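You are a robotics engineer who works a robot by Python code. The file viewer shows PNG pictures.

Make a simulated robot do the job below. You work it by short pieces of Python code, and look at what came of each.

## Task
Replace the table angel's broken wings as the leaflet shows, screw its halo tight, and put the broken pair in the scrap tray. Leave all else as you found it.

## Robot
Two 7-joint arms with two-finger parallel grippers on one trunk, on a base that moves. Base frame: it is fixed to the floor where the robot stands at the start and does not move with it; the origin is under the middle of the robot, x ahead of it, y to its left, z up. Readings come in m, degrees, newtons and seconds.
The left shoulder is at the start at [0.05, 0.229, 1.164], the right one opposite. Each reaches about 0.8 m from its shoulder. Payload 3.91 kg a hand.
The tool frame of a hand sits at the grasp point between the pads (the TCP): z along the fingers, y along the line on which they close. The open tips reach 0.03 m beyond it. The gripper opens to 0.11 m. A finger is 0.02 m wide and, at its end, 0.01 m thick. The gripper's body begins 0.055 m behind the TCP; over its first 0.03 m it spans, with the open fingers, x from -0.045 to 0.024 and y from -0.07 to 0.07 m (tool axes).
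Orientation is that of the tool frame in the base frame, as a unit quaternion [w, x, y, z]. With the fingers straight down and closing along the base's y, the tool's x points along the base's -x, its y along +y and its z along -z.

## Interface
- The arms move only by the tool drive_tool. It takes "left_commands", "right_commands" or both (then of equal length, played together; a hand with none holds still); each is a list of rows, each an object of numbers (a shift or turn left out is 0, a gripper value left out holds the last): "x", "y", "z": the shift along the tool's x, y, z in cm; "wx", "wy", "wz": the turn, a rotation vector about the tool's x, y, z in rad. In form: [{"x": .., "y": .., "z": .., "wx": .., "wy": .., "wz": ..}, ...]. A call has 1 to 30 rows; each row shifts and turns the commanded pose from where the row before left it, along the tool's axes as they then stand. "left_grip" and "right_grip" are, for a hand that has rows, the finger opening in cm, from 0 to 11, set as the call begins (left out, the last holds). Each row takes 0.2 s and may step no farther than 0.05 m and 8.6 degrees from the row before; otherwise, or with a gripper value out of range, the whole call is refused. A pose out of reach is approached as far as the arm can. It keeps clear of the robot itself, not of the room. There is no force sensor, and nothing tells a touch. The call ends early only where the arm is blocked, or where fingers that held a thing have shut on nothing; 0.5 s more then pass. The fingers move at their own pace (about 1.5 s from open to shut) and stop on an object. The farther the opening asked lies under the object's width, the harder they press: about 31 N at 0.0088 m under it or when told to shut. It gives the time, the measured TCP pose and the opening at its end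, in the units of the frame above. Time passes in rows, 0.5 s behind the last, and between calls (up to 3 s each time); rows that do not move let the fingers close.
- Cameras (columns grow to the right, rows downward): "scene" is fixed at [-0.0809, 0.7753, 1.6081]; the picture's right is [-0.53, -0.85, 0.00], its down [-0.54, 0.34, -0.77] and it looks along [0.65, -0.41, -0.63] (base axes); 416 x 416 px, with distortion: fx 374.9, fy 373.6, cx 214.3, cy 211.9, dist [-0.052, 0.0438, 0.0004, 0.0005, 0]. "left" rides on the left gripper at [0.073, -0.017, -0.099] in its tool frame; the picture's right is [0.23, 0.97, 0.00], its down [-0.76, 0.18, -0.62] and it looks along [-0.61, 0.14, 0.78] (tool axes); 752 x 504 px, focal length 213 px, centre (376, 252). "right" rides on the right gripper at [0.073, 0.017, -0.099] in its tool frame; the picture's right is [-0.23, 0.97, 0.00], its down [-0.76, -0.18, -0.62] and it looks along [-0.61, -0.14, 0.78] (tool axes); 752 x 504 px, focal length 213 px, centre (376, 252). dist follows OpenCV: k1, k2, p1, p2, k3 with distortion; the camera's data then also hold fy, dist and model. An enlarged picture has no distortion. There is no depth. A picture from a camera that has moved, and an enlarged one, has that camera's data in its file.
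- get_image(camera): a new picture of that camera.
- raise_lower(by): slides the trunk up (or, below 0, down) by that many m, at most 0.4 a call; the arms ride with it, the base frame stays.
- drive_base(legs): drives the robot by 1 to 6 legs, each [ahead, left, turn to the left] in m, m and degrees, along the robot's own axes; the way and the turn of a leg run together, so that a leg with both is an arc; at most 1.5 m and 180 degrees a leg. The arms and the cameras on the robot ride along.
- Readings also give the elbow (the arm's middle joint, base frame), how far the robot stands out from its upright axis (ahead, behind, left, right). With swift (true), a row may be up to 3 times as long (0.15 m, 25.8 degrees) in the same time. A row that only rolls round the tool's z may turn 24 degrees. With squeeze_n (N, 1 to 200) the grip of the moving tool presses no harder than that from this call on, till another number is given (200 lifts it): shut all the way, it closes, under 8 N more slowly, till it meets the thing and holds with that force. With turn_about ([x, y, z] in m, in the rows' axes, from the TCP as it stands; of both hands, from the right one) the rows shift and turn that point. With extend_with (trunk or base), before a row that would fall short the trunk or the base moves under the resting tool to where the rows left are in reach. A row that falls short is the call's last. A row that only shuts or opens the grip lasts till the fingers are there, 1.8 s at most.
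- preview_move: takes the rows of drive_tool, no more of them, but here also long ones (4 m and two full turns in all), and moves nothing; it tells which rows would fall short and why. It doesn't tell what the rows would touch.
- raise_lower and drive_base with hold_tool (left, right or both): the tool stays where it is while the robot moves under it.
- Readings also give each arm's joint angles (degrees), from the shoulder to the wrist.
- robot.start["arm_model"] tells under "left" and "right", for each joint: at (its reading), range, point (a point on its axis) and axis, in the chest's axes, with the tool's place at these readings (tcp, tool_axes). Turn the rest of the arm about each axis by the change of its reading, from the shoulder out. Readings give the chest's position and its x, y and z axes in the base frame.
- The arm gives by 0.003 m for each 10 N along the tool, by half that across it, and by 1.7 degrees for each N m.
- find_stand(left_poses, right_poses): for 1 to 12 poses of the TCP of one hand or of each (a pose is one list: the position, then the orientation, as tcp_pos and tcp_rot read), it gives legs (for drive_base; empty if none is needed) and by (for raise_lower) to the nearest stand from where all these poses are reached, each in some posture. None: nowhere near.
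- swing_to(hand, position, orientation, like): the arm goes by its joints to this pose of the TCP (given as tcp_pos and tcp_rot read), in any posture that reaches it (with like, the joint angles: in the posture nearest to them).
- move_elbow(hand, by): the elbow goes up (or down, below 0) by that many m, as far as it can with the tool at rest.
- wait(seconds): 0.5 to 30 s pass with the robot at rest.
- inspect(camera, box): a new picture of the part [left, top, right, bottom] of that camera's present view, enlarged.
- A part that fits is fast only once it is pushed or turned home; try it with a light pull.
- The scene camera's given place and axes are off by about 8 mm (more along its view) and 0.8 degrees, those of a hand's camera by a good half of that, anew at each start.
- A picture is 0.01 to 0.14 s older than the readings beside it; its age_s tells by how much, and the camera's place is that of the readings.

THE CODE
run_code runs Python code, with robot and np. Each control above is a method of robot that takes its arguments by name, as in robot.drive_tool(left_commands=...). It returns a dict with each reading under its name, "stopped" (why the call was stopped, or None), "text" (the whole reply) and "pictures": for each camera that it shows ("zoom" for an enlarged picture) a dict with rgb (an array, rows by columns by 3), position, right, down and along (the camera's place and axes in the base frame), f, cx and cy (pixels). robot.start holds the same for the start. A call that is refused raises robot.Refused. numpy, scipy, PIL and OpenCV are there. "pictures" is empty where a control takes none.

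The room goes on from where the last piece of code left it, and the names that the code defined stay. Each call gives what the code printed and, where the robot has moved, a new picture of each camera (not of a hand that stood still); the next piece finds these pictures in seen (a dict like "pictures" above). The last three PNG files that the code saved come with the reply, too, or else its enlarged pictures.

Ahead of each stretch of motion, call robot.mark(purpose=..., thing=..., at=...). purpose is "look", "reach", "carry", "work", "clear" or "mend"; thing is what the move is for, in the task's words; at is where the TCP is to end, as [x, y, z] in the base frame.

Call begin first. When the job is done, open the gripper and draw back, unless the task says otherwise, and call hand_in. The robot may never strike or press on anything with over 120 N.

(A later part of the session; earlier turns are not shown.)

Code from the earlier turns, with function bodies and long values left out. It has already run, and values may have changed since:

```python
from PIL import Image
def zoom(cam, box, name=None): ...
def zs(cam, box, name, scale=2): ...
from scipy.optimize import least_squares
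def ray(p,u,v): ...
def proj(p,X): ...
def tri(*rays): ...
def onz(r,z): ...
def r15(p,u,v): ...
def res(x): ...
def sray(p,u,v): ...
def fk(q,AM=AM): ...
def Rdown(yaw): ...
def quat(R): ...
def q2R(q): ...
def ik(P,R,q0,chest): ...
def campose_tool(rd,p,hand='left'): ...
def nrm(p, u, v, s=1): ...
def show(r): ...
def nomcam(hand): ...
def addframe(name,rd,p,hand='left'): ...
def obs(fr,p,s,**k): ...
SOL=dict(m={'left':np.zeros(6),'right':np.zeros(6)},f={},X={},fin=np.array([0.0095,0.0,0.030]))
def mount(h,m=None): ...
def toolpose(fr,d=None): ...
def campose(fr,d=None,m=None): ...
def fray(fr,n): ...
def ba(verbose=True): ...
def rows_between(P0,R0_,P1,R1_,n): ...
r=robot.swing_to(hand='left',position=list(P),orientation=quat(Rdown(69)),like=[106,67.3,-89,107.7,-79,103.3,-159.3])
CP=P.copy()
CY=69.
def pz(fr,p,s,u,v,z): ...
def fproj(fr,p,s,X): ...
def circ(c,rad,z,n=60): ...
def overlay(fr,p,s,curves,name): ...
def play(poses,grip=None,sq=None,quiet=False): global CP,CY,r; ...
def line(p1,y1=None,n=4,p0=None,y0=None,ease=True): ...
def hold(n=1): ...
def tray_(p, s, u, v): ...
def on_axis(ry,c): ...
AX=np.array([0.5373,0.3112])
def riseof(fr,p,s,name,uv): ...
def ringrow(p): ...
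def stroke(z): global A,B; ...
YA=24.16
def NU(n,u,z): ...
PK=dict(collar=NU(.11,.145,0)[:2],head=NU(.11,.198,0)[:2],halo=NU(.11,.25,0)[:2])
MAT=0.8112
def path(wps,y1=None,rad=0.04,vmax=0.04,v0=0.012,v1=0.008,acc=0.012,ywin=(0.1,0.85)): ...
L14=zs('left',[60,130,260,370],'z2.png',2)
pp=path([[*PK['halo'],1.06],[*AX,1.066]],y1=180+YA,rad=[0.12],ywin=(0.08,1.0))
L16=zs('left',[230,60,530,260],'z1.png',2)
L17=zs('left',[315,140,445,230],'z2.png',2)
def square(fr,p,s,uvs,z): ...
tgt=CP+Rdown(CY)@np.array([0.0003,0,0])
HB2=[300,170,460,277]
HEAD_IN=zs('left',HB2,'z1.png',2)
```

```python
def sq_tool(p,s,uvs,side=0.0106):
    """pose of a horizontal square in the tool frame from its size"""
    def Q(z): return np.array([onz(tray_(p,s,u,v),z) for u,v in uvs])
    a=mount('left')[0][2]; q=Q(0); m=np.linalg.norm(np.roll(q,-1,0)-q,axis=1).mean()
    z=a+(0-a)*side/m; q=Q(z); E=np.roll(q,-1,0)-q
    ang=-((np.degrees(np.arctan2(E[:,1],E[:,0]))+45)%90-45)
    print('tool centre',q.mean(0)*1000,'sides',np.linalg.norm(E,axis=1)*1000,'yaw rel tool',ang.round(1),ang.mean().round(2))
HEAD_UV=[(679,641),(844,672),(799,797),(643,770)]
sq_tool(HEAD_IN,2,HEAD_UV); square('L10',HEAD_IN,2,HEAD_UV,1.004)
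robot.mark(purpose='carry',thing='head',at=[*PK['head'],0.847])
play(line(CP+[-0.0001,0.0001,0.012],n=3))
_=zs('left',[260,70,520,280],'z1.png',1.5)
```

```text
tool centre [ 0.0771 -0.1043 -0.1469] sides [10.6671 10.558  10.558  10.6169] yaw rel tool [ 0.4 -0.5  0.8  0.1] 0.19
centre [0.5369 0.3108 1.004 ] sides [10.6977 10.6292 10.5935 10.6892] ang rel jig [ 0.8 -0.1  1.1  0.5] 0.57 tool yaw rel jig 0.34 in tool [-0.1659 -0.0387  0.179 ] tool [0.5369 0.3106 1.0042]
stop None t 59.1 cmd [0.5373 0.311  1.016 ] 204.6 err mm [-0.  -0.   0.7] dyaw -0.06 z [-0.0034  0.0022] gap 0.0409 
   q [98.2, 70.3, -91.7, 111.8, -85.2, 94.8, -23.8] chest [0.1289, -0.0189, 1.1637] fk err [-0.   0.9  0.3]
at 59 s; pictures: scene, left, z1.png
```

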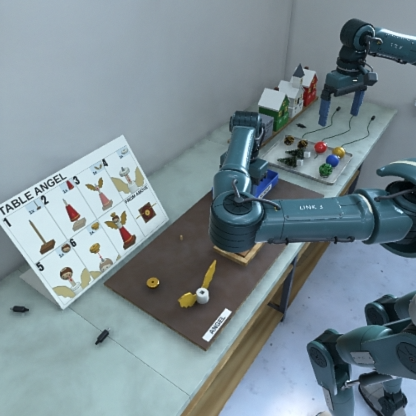

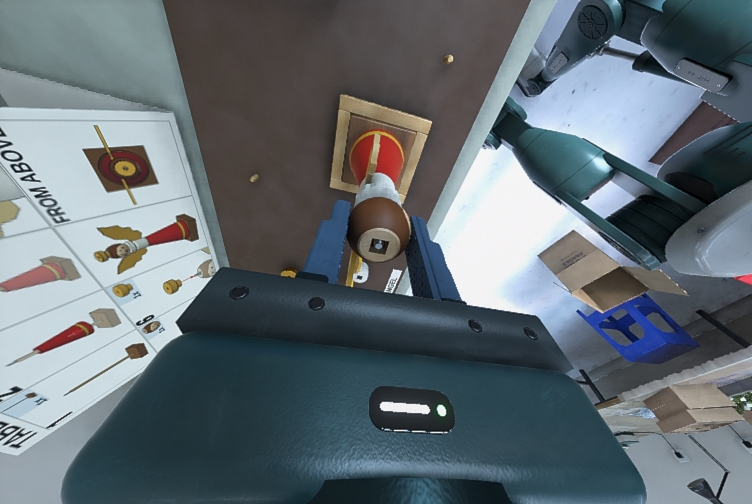

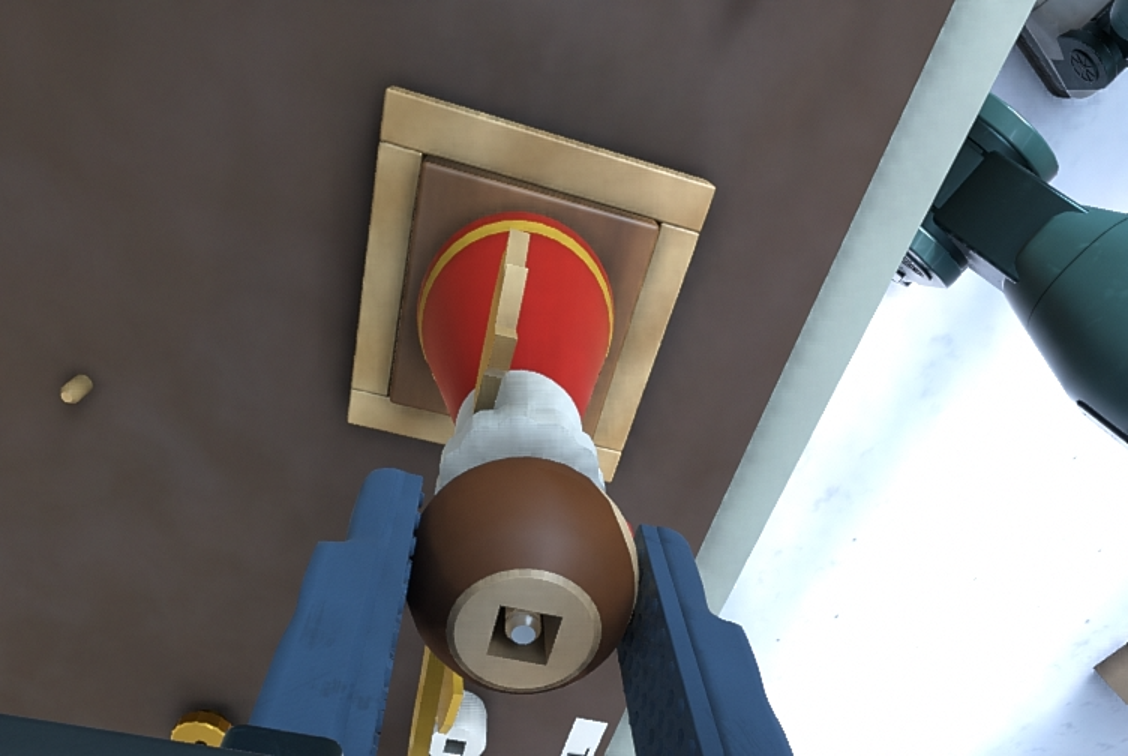

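```python
rs=[tray_(HEAD_IN,2,*uv) for uv in [(745,253),(436,600),(1040,560),(740,873),(520,343),(950,347),(600,283),(880,283),(500,762),(990,746)]]
s=least_squares(lambda x:[np.linalg.norm(np.cross(np.array([0,x[0],x[1]])-o,d))-x[2] for o,d in rs],[0,.017,.021]); print(s.x*1000,s.fun*1000)
# collar top rim and bottom rim, hub bottom
for uv,rad in [((745,200),.0185),((735,156),.0185),((735,64),.016)]:
    o,d=tray_(HEAD_IN,2,*uv); ss=np.linspace(.1,.25,1500); Pn=o+ss[:,None]*d; i=np.argmax(np.linalg.norm(Pn[:,:2],axis=1)<rad); print(Pn[i]*1000)
hh=2*s.x[1]
pp=path([[CP[0],CP[1],1.072],[*PK['head'],1.04],[*PK['head'],MAT+0.039]],rad=[0.014,0.09],v0=0.01,acc=0.008,v1=0.006)
print(len(pp)); play(pp)
H2=zs('left',HB2,'z1.png',2)
```

```text
[-0.1542 17.9917 21.7214] [ 0.0361 -0.3208 -0.3185  0.0599  0.0285 -0.3656  0.1736  0.3402  0.0654
  0.3013]
[18.0967 -3.7063 39.1903]
[17.9505 -4.3198 47.5385]
[15.6291 -3.3821 74.6143]
16
stop None t 62.6 cmd [0.5566 0.5369 0.8502] 204.6 err mm [ 0.7 -0.3 -0.8] dyaw -0.06 z [-0.0034  0.0022] gap 0.0409 
   q [82.1, 74.7, -103.6, 72.5, -85.6, 69.3, -68.2] chest [0.1286, -0.0197, 1.1635] fk err [ 0.5  1.1 -0.2]
at 63 s; pictures: scene, left, z1.png
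```

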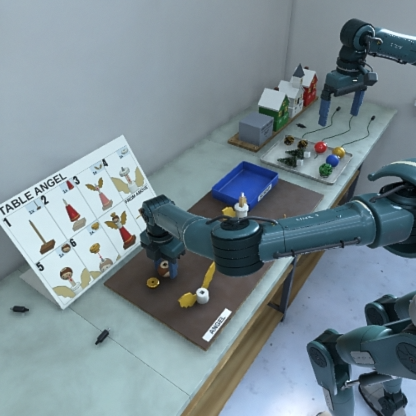

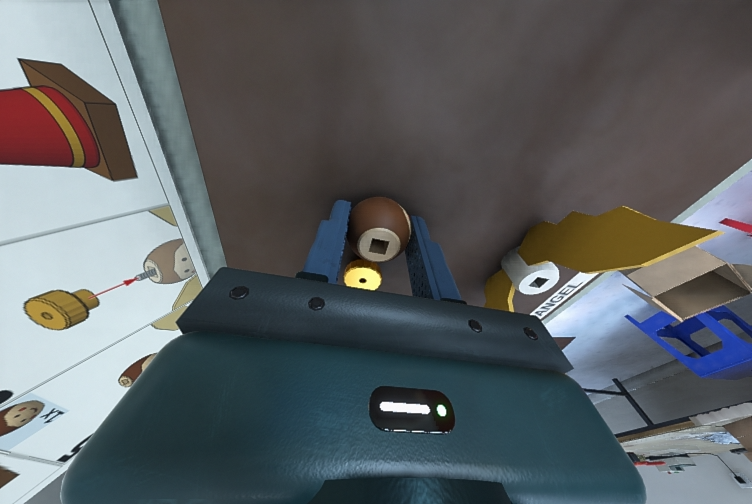

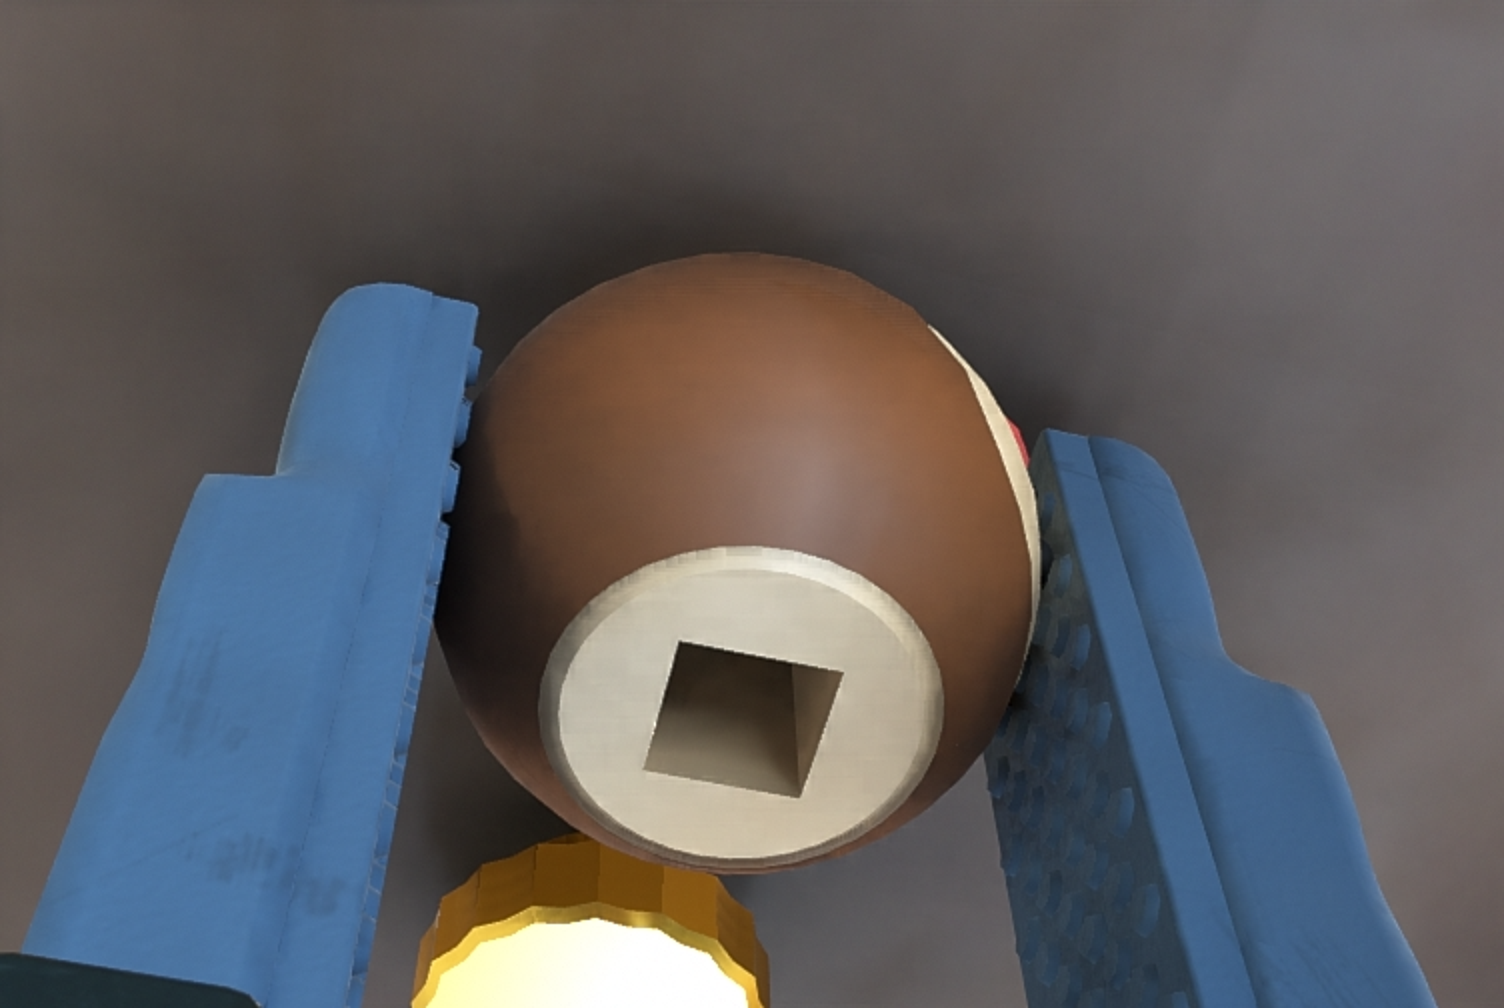

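```python
play(line([*PK['head'],MAT+0.0362],n=2))
H3=zoom('left',HB2); L18=zoom('left',[470,190,740,330]); addframe('L11',r,L18)
HEAD_PARK=(CP.copy(),CY)
robot.mark(purpose='clear',thing='head',at=list(CP+[0,0,0.04]))
play(hold(1),grip=5.4)
H4=zoom('left',HB2)
Image.fromarray(np.hstack([H3['rgb'],H4['rgb']])).save('z3.png')
robot.mark(purpose='reach',thing='collar',at=[*AX,0.989])
pp=path([[*PK['head'],1.06],[AX[0]+0.0002,AX[1],1.06]],rad=[0.11])
print(len(pp)); play(pp)
L19=zs('left',[230,50,530,250],'z1.png',2); addframe('L12',r,L19)
L20=zs('left',[315,140,445,230],'z2.png',2)
```

```text
stop None t 63.4 cmd [0.5566 0.5369 0.8474] 204.6 err mm [-0.3 -0.4  0.1] dyaw -0.06 z [-0.0023  0.0038] gap 0.0409 
   q [81.8, 74.7, -103.6, 72.6, -85.6, 69.0, -68.1] chest [0.1284, -0.0199, 1.1635] fk err [-0.1  0.5  0.5]
stop None t 64.0 cmd [0.5566 0.5369 0.8474] 204.6 err mm [ 1.  0. -1.] dyaw -0.06 z [-0.0034  0.0022] gap 0.0539 
   q [81.7, 74.6, -103.6, 72.4, -85.5, 68.9, -68.1] chest [0.1285, -0.0197, 1.1634] fk err [ 0.2  0.8 -0.1]
13
stop None t 67.1 cmd [0.5375 0.3112 1.06  ] 204.6 err mm [-1.9  0.3  1.5] dyaw -0.06 z [-0.0034  0.0022] gap 0.0539 
   q [105.7, 69.4, -92.2, 110.1, -80.4, 100.0, -23.9] chest [0.1285, -0.0197, 1.1632] fk err [-1.4  1.9  1.9]
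at 67 s; pictures: scene, left, z3.png, z1.png, z2.png
```

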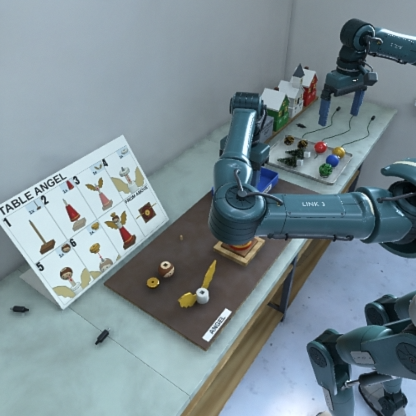

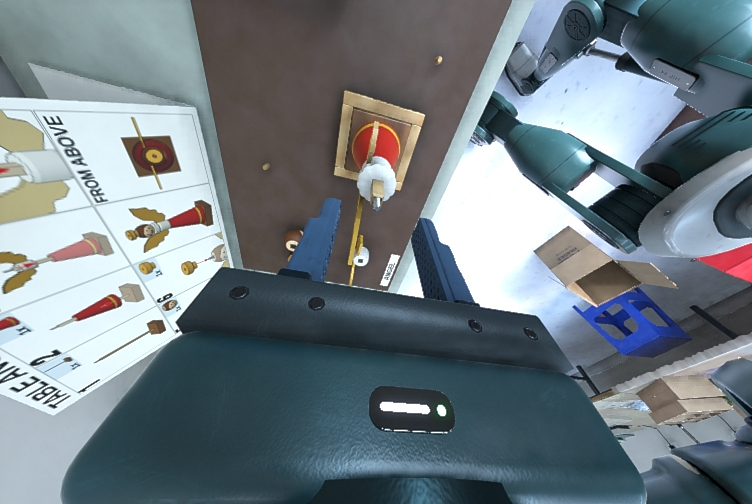

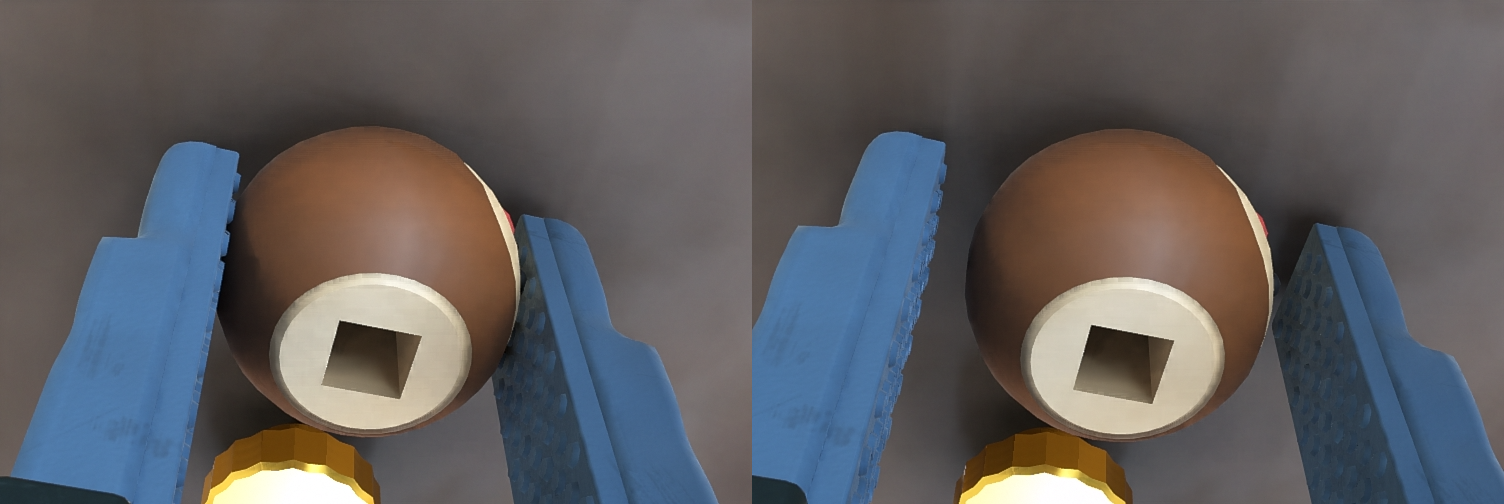

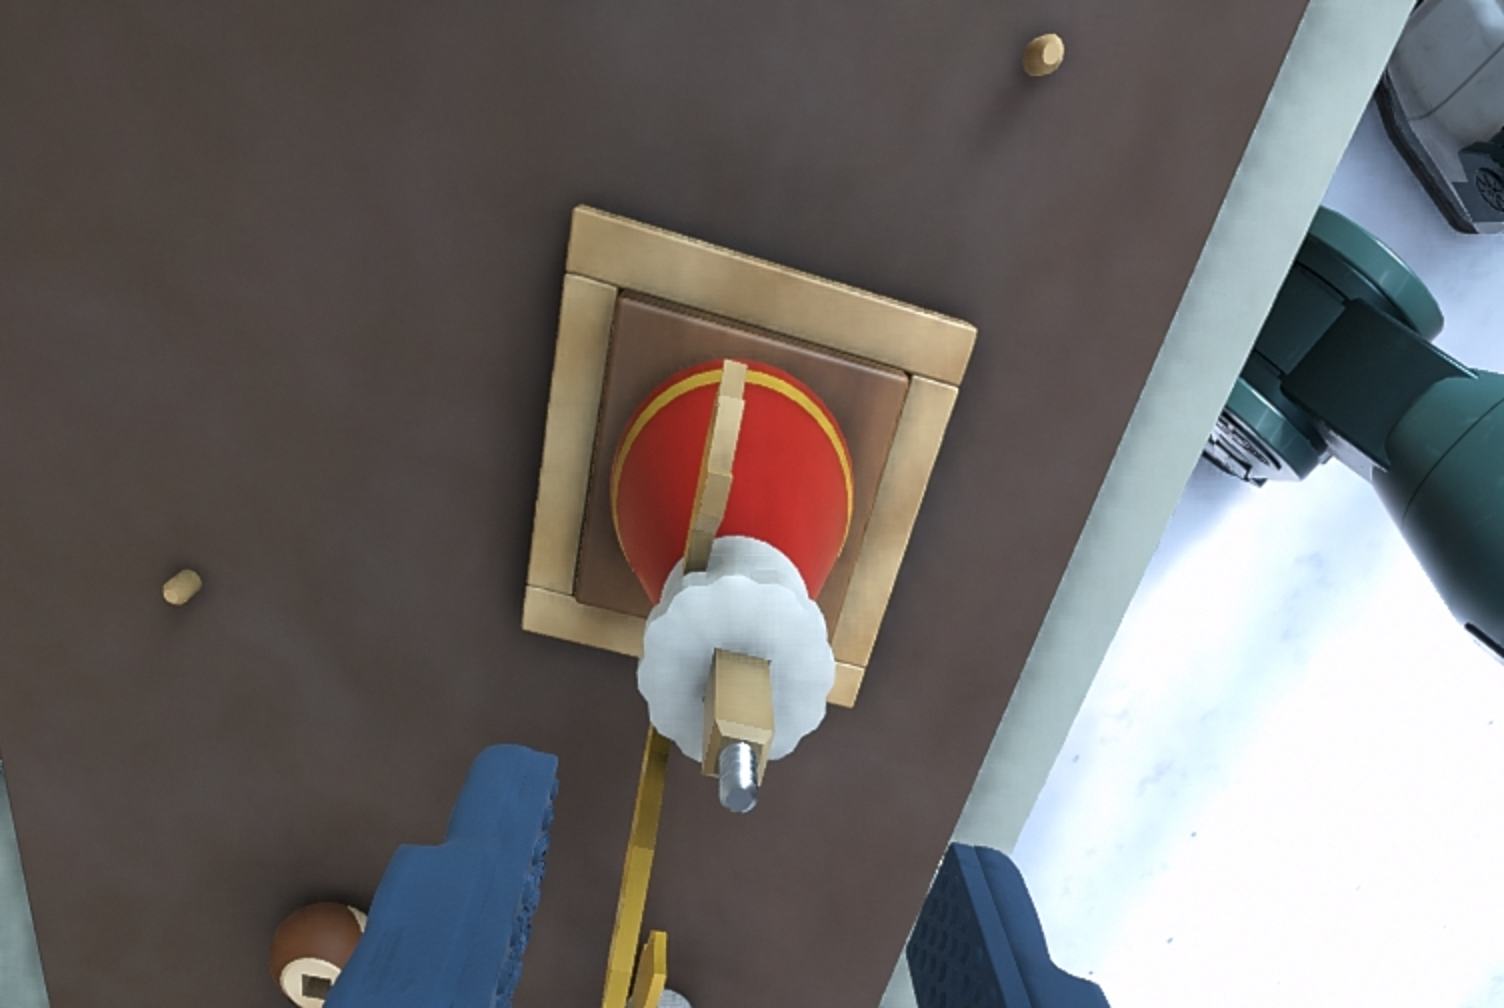

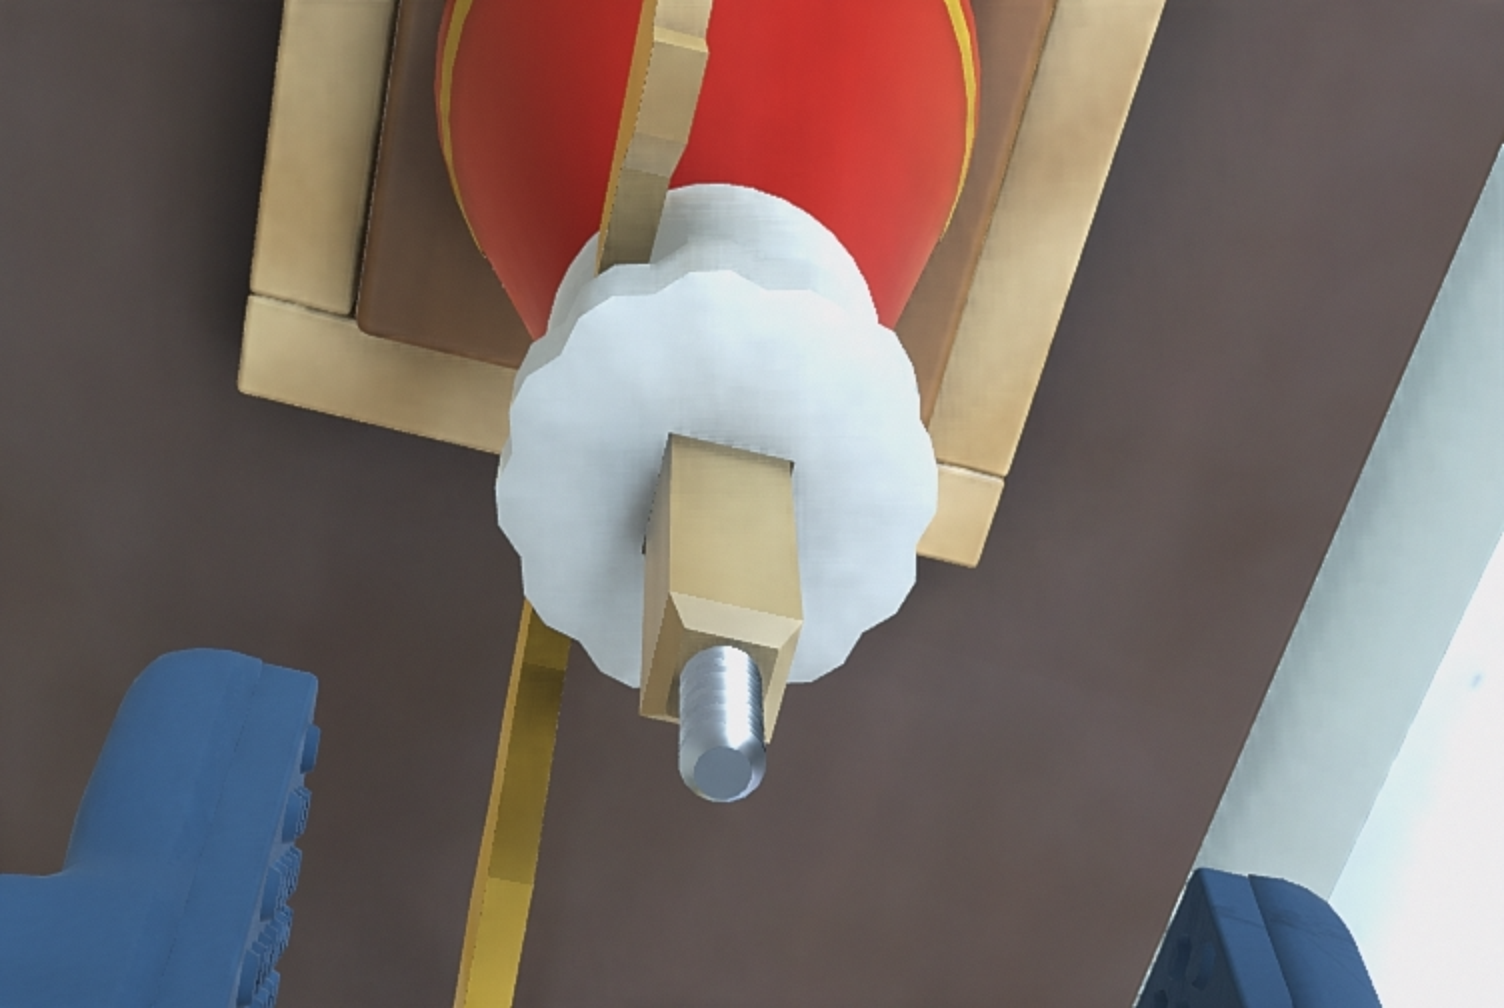

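```python
obs('L12',L19,2,jfr=(574,208),jnr=(978,329),jfl=(521,629),jnl=(854,708),peg1=(1050,51),peg3=(172,595),stud=(738,797))
obs('L12',L20,2,stud=(722,773)); obs('L9',L17,2,stud=(731,745))
ba(False)
t,R=toolpose('L12'); print('tool',t,R[:,2])
print('stud',on_axis(fray('L12',nrm(L20,722,773,2)),np.array([0.5369,0.3111])))
sq_tool(L20,2,[(670,592),(803,621),(770,742),(640,715)],0.010)
square('L12',L20,2,[(670,592),(803,621),(770,742),(640,715)],0.996)
for z in [0.966,0.968]:
    Q=np.array([pz('L12',L20,2,u,v,z) for u,v in [(722,269),(938,485),(496,490),(810,683),(630,687),(915,582),(610,295),(820,292),(525,590),(900,345)]])
    s=least_squares(lambda x:np.linalg.norm(Q[:,:2]-x[:2],axis=1)-x[2],[*AX,.019]); print(z,s.x, R.T@(np.r_[s.x[:2],z]-t))
    p=pz('L12',L20,2,722,269,z); print('  bottom',on_axis(fray('L12',nrm(L20,720,238,2)),p), on_axis(fray('L12',nrm(L20,613,264,2)),pz('L12',L20,2,610,295,z)))
```

```text
mount [ 2.747  -3.6524 -3.1331 -6.3208 -5.8292 -8.6339] sd [0.3929 0.2464 0.808  1.1933 1.4844 1.5268] fin [ 9.686   0.8771 30.0775] rms 0.5877673289099818
bad []
tool [0.536  0.3117 1.0607] [-0.0035  0.0032 -1.    ]
stud [0.5371 0.3112 1.0149]
tool centre [ 0.9025 -0.7296 62.6842] sides [ 9.9772  9.9648 10.0689  9.9891] yaw rel tool [ 0.5  0.5  0.7 -0. ] 0.41
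centre [0.5362 0.3122 0.996 ] sides [10.1024 10.1097 10.1979 10.1331] ang rel jig [0.9 0.9 1.  0.4] 0.78 tool yaw rel jig 0.37 in tool [-0.031  -0.481  64.7387] tool [0.536  0.3117 1.0607]
0.966 [0.5369 0.3111 0.0188] [ 0.0014 -0.0007  0.0947]
  bottom [0.5483 0.2963 0.9578] [0.554  0.3034 0.958 ]
0.968 [0.5374 0.3105 0.0186] [ 0.0022 -0.0009  0.0927]
  bottom [0.5487 0.2959 0.9599] [0.5543 0.3028 0.9601]
at 67 s; pictures: none, as the robot has not moved
```

```python
play(line([0.5376,0.3112,0.9897],CY+0.2,n=5),grip=4.8)
C0=zs('left',HB2,'z1.png',2); addframe('L13',r,C0)
```

```text
stop None t 68.6 cmd [0.5376 0.3112 0.9897] 204.8 err mm [-1.2 -0.4  1.5] dyaw -0.26 z [-0.0034  0.0022] gap 0.0481 
   q [97.4, 70.7, -95.3, 112.4, -87.1, 90.8, -23.9] chest [0.1285, -0.0198, 1.1632] fk err [-0.8  1.   2.1]
at 69 s; pictures: scene, left, z1.png
```

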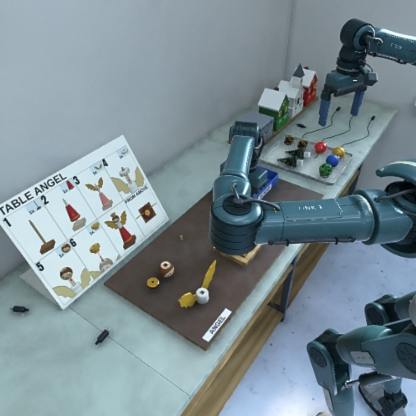

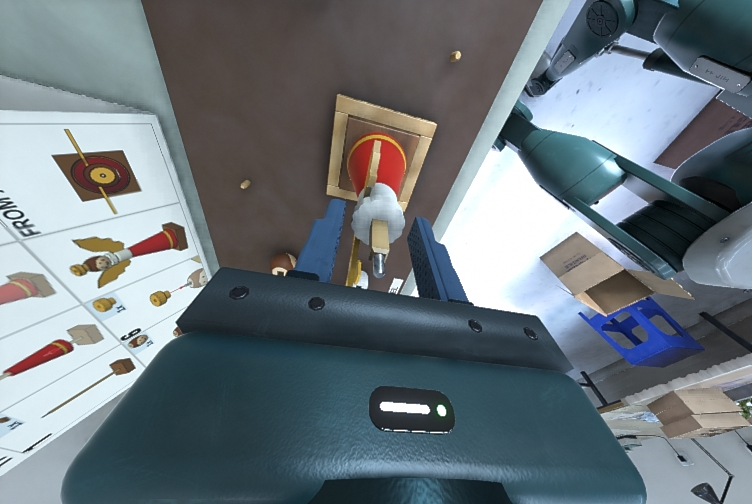

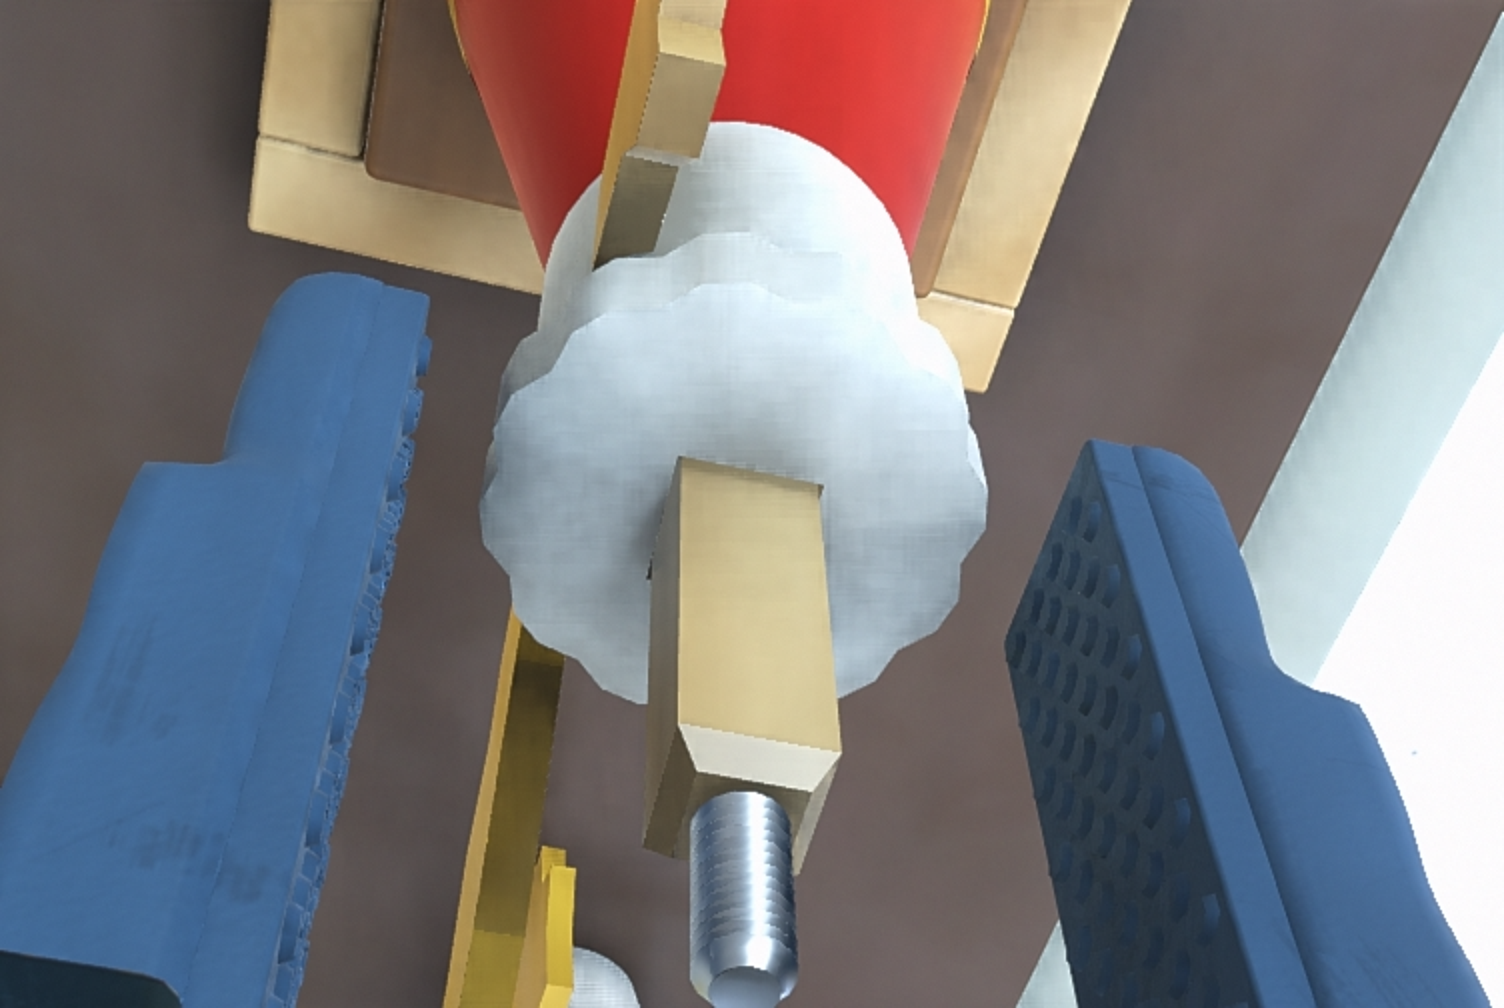

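```python
sq_tool(C0,2,[(679,724),(842,753),(797,875),(643,848)],0.010)
obs('L13',C0,2,jfl=(247,230),jnl=(985,393),pa=(679,724),pb=(842,753),pd=(643,848),stud=(744,990))
obs('L12',L20,2,pa=(670,592),pb=(803,621),pd=(640,715))
ba(False); print([SOL['X'][k] for k in ['pa','pb','pd','stud']],toolpose('L13')[0])
def rim_tool(p,s,uvs,z):
    Q=np.array([onz(tray_(p,s,u,v),z) for u,v in uvs])
    return least_squares(lambda x:np.linalg.norm(Q[:,:2]-x[:2],axis=1)-x[2],[0,0,.019]).x*1000
for z in [.022,.024,.026]: print(z,rim_tool(C0,2,[(752,283),(850,305),(930,372),(988,490),(958,594),(935,630),(878,680),(600,686),(535,640),(482,540),(480,497),(497,425),(616,309)],z))
```

```text
tool centre [ 0.2164 -0.3285 -8.3801] sides [ 9.9868 10.095   9.9125 10.0057] yaw rel tool [ 0.7 -0.4  0.2  0. ] 0.11
mount [ 2.754  -3.6405 -3.125  -6.2411 -5.9002 -8.6036] sd [0.3915 0.2425 0.8049 1.1613 1.4805 1.5242] fin [ 9.6855  0.8756 30.0781] rms 0.5738829763246143
bad []
[array([0.5437, 0.3086, 0.9991]), array([0.5347, 0.3044, 0.9991]), array([0.5396, 0.3176, 0.9992]), array([0.5371, 0.3111, 1.015 ])] [0.5365 0.3113 0.9904]
0.022 [ 1.5142 -0.7783 18.2693]
0.024 [ 0.318  -0.4583 18.5636]
0.026 [-0.8782 -0.1382 18.858 ]
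at 69 s; pictures: none, as the robot has not moved
```

```python
tgt=CP+Rdown(CY)@np.array([0.0002,-0.0004,0.0004])
play([(tgt,CY)]*3,grip=0)
COL_IN=zoom('left',HB2); COL_SEAT=(CP.copy(),CY)
robot.mark(purpose='carry',thing='collar',at=[*PK['collar'],0.843])
play(line(CP+[0,0,0.014],n=3))
C1=zoom('left',HB2)
Image.fromarray(np.hstack([COL_IN['rgb'],C1['rgb']])).save('z1.png')
```

```text
stop None t 69.7 cmd [0.538  0.3112 0.9893] 204.8 err mm [-0.7  0.7  1.1] dyaw -0.26 z [-0.0017  0.0011] gap 0.0369 
   q [97.3, 70.7, -95.2, 112.1, -87.0, 90.7, -24.1] chest [0.1286, -0.0198, 1.1632] fk err [-0.3  1.6  2.5]
stop None t 70.7 cmd [0.538  0.3112 1.0033] 204.8 err mm [-0.2  1.4 -0.5] dyaw -0.26 z [-0.0017  0.0011] gap 0.0369 
   q [98.5, 70.5, -94.0, 111.8, -85.8, 92.7, -24.1] chest [0.1285, -0.0198, 1.1632] fk err [0.3 1.5 2.6]
at 71 s; pictures: scene, left, z1.png
```

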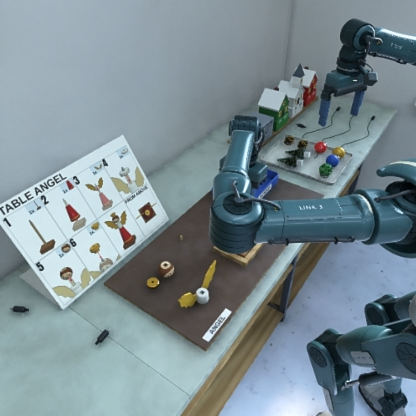

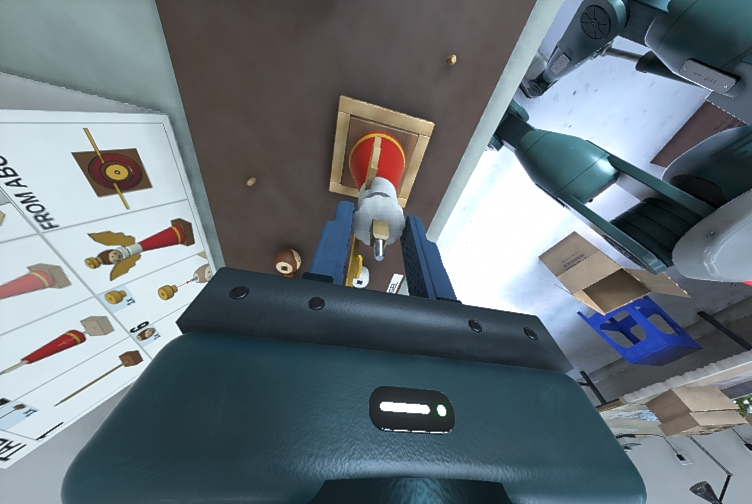

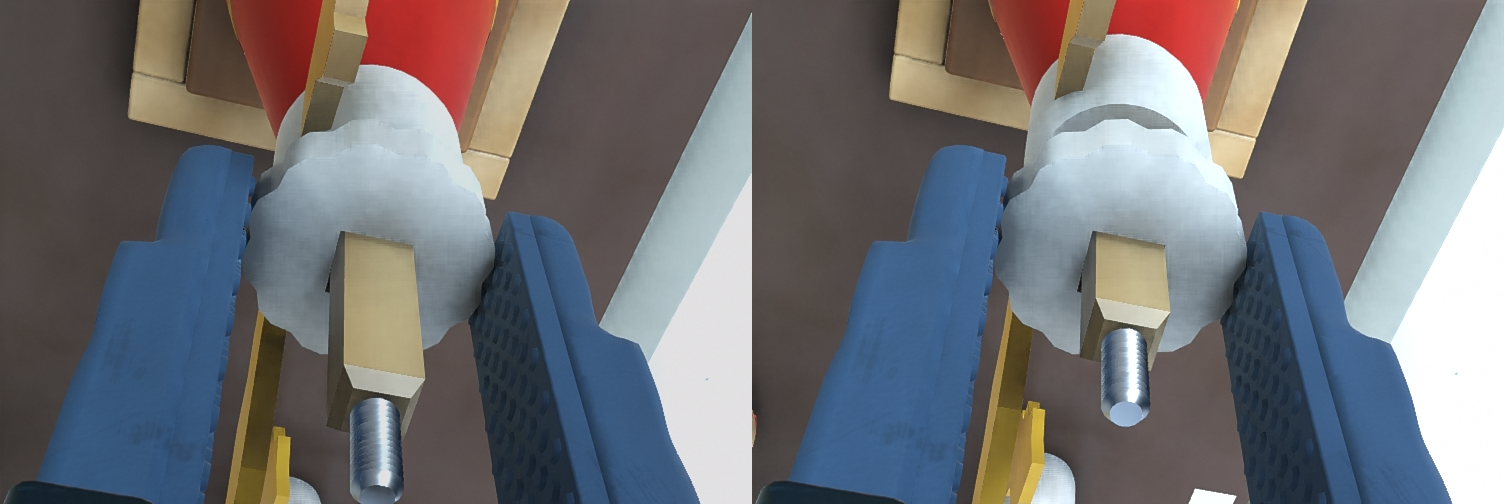

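```python
pp=path([[CP[0],CP[1],1.068],[*PK['collar'],1.05],[*PK['collar'],0.8432]],rad=[0.014,0.08],v0=0.01,acc=0.008,v1=0.004)
print(len(pp)); play(pp)
C2=zoom('left',HB2); COL_PARK=(CP.copy(),CY)
assert r['stopped'] is None and 0.035<r['left_finger_gap']<0.039
robot.mark(purpose='clear',thing='collar',at=list(CP+[0,0,0.04]))
play(hold(1),grip=4.8)
C3=zoom('left',HB2)
L21=zs('left',[450,200,660,340],'z2.png',2); addframe('L14',r,L21)
Image.fromarray(np.hstack([C2['rgb'],C3['rgb']])).save('z3.png')
robot.mark(purpose='reach',thing='broken wings',at=[*AX,0.968])
pp=path([[*PK['collar'],1.065],[0.538,0.3111,1.065],[0.538,0.3111,1.03]],rad=[0.1,0.014])
print(len(pp)); play(pp)
W0=zs('left',[300,150,460,257],'z1.png',2); addframe('L15',r,W0)
```

```text
15
stop None t 74.0 cmd [0.5783 0.4885 0.8432] 204.8 err mm [ 1.2 -1.   1.8] dyaw -0.26 z [ 0. -0.] gap 0.0369 
   q [81.2, 70.6, -102.4, 76.1, -87.8, 69.2, -60.0] chest [0.1281, -0.0199, 1.1653] fk err [1.5 0.8 1.9]
stop None t 74.6 cmd [0.5783 0.4885 0.8432] 204.8 err mm [ 1.2  0.7 -0.5] dyaw -0.26 z [-0.0017  0.0011] gap 0.0475 
   q [81.0, 70.5, -102.5, 76.1, -87.8, 68.9, -59.9] chest [0.1286, -0.021, 1.1633] fk err [ 1.3  0.  -0.1]
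13
stop None t 77.6 cmd [0.538  0.3111 1.03  ] 204.8 err mm [-1.3  0.7 -0.5] dyaw -0.26 z [-0.0017  0.0011] gap 0.0475 
   q [102.5, 70.1, -94.3, 111.4, -83.2, 95.5, -23.9] chest [0.1278, -0.0212, 1.1635] fk err [-0.9  0.9 -0.3]
at 78 s; pictures: scene, left, z2.png, z3.png, z1.png
```

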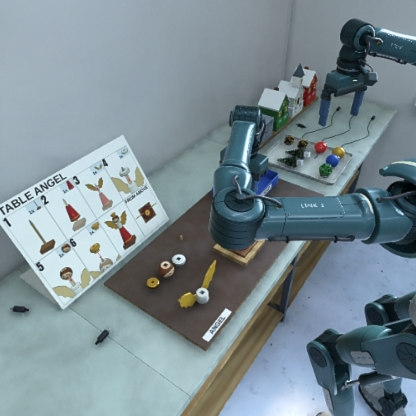

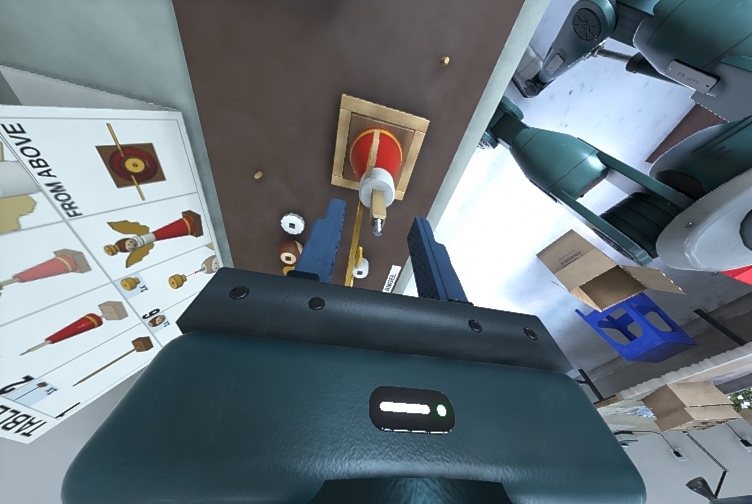

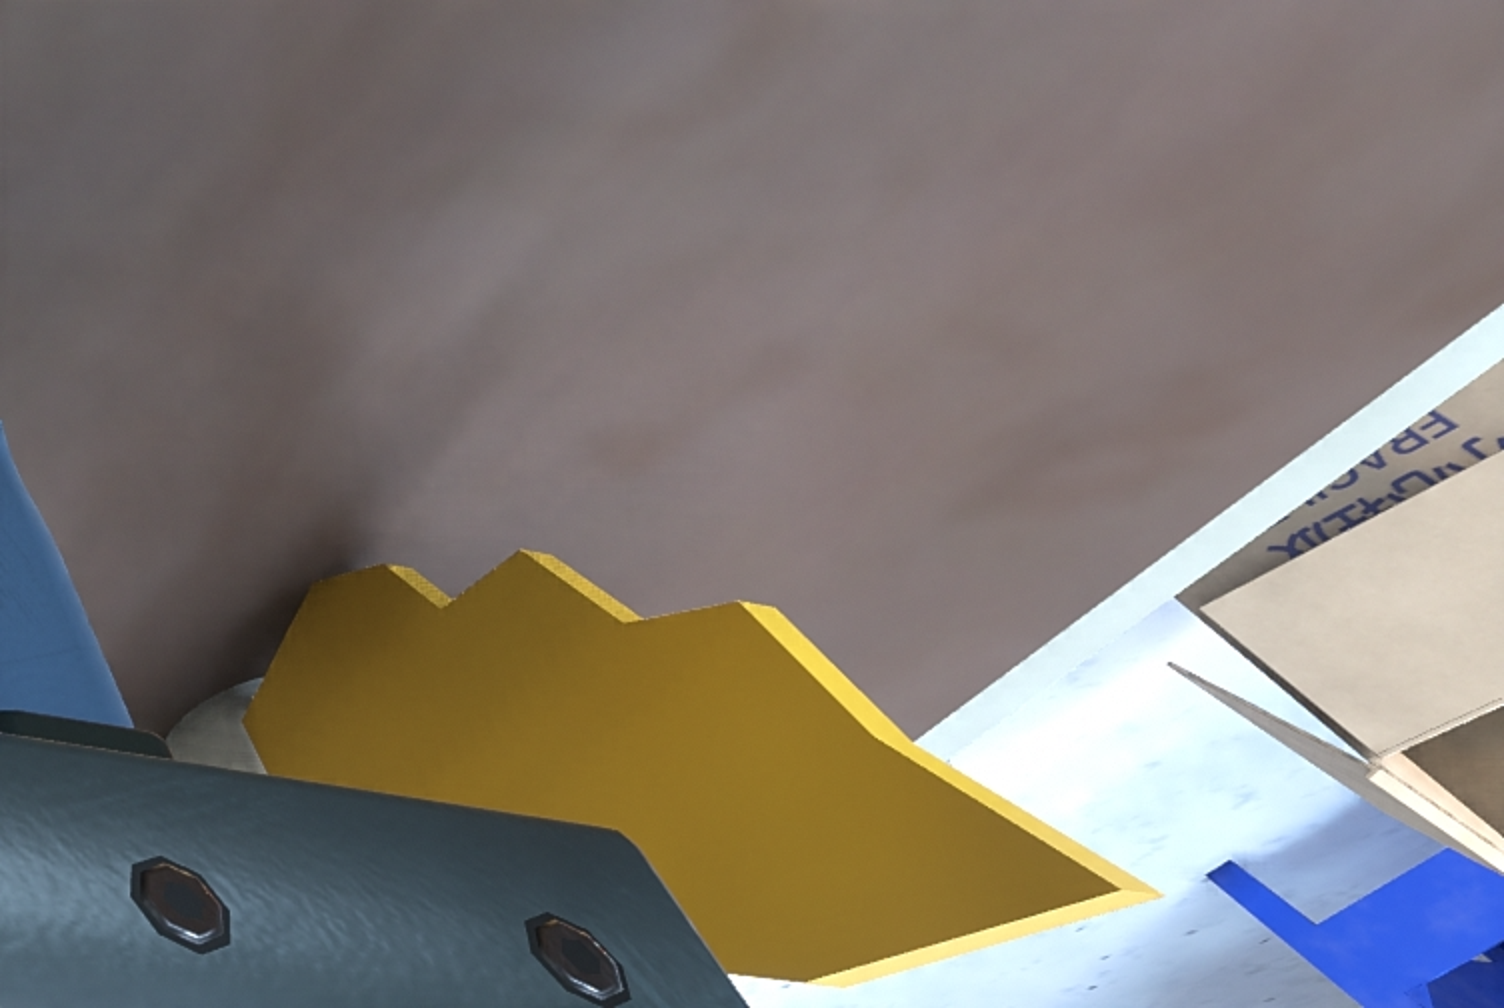

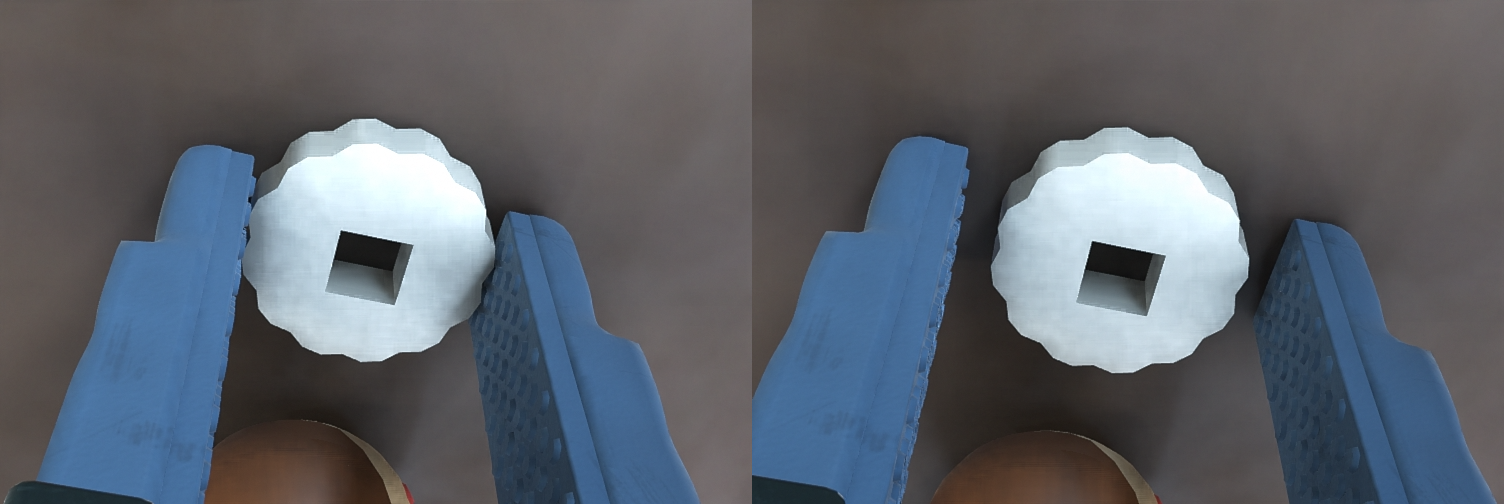

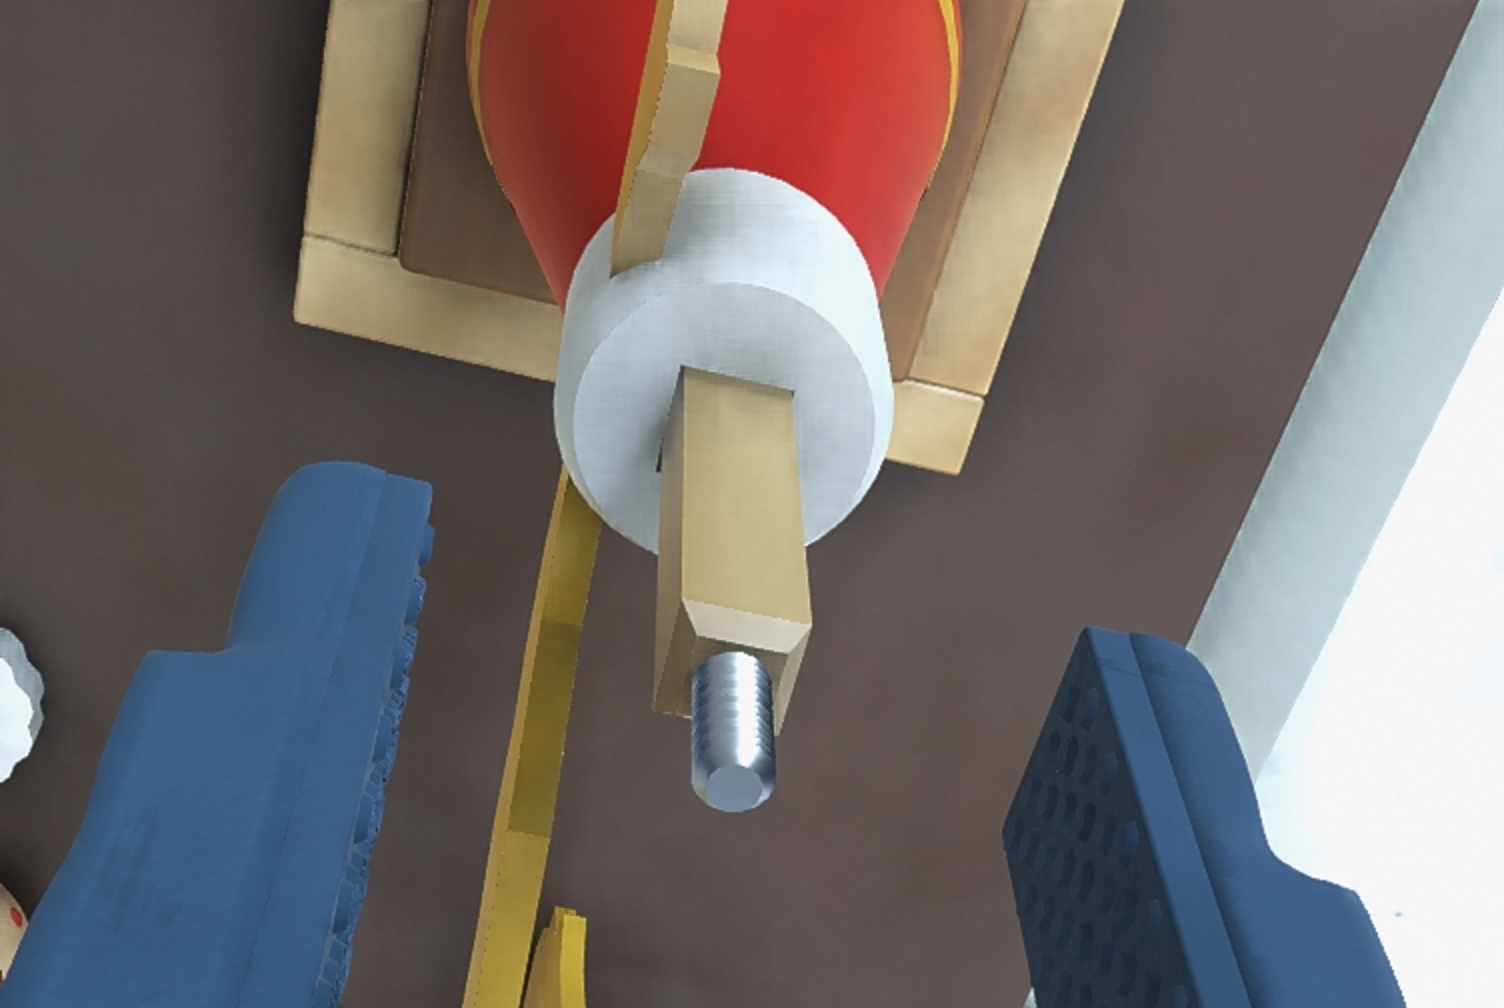

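```python
MAT=0.8127
obs('L15',W0,2,jfl=(293,321),jnl=(960,475),pa=(682,599),pb=(812,624),pd=(653,711),stud=(733,787))
obs('L14',L21,2,ntR=(1142,892))
ba(False); t,R=toolpose('L15'); print(t,R[:,2],SOL['X']['stud'])
sq_tool(W0,2,[(682,599),(812,624),(778,735),(653,711)],0.010)
POST=(SOL['X']['pb']+SOL['X']['pd'])/2; print(POST, 'hub top',on_axis(fray('L15',nrm(W0,726,431,2)),POST))
d=POST[:2]-t[:2]; print('corr',d)
assert np.linalg.norm(d)<0.003
play(line([*(CP[:2]+d*0.7),0.970],n=5),grip=4.4)
play(hold(1),grip=0)
W1=zoom('left',[270,150,490,297]); WING_SEAT=(CP.copy(),CY)
TRAY=np.array([0.738,0.138])
robot.mark(purpose='carry',thing='broken wings',at=[*TRAY,0.856])
play(line(CP+[0,0,0.014],n=3))
W2=zoom('left',[270,150,490,297])
Image.fromarray(np.hstack([W1['rgb'],W2['rgb']])).save('z1.png')
```

```text
mount [ 2.7457 -3.6216 -3.1206 -6.1357 -5.8696 -8.5523] sd [0.3718 0.2366 0.7967 1.1328 1.4145 1.4932] fin [ 9.6845  0.8729 30.0789] rms 0.5651748703050831
bad []
[0.5368 0.3108 1.0289] [ 0.0001  0.0005 -1.    ] [0.5371 0.311  1.015 ]
tool centre [-0.1493 -0.3541 30.2415] sides [ 9.9559 10.0845  9.9641  9.9956] yaw rel tool [1.2 0.1 0.7 0. ] 0.51
[0.5372 0.3109 0.9992] hub top [0.5372 0.3109 0.9567]
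corr [0.0004 0.0001]
stop None t 79.0 cmd [0.5383 0.3111 0.97  ] 204.8 err mm [ 0.3  1.2 -0.4] dyaw -0.26 z [-0.0017  0.0011] gap 0.0439 
   q [95.4, 70.6, -97.0, 112.2, -89.0, 87.6, -23.9] chest [0.1278, -0.0211, 1.1635] fk err [-0.2  1.1  0.3]
stop None t 79.9 cmd [0.5383 0.3111 0.97  ] 204.8 err mm [ 0.1  1.  -0.5] dyaw -0.26 z [-0.0017  0.0011] gap 0.0305 
   q [95.4, 70.6, -97.0, 112.3, -89.0, 87.6, -23.9] chest [0.1279, -0.0211, 1.1635] fk err [-0.5  0.7  0.3]
stop None t 80.8 cmd [0.5383 0.3111 0.984 ] 204.8 err mm [0.1 0.4 0.5] dyaw -0.26 z [ 0. -0.] gap 0.0304 
   q [96.7, 70.6, -95.8, 112.3, -87.7, 89.7, -23.9] chest [0.1278, -0.0212, 1.1635] fk err [-0.6  0.5  0.8]
at 81 s; pictures: scene, left, z1.png
```

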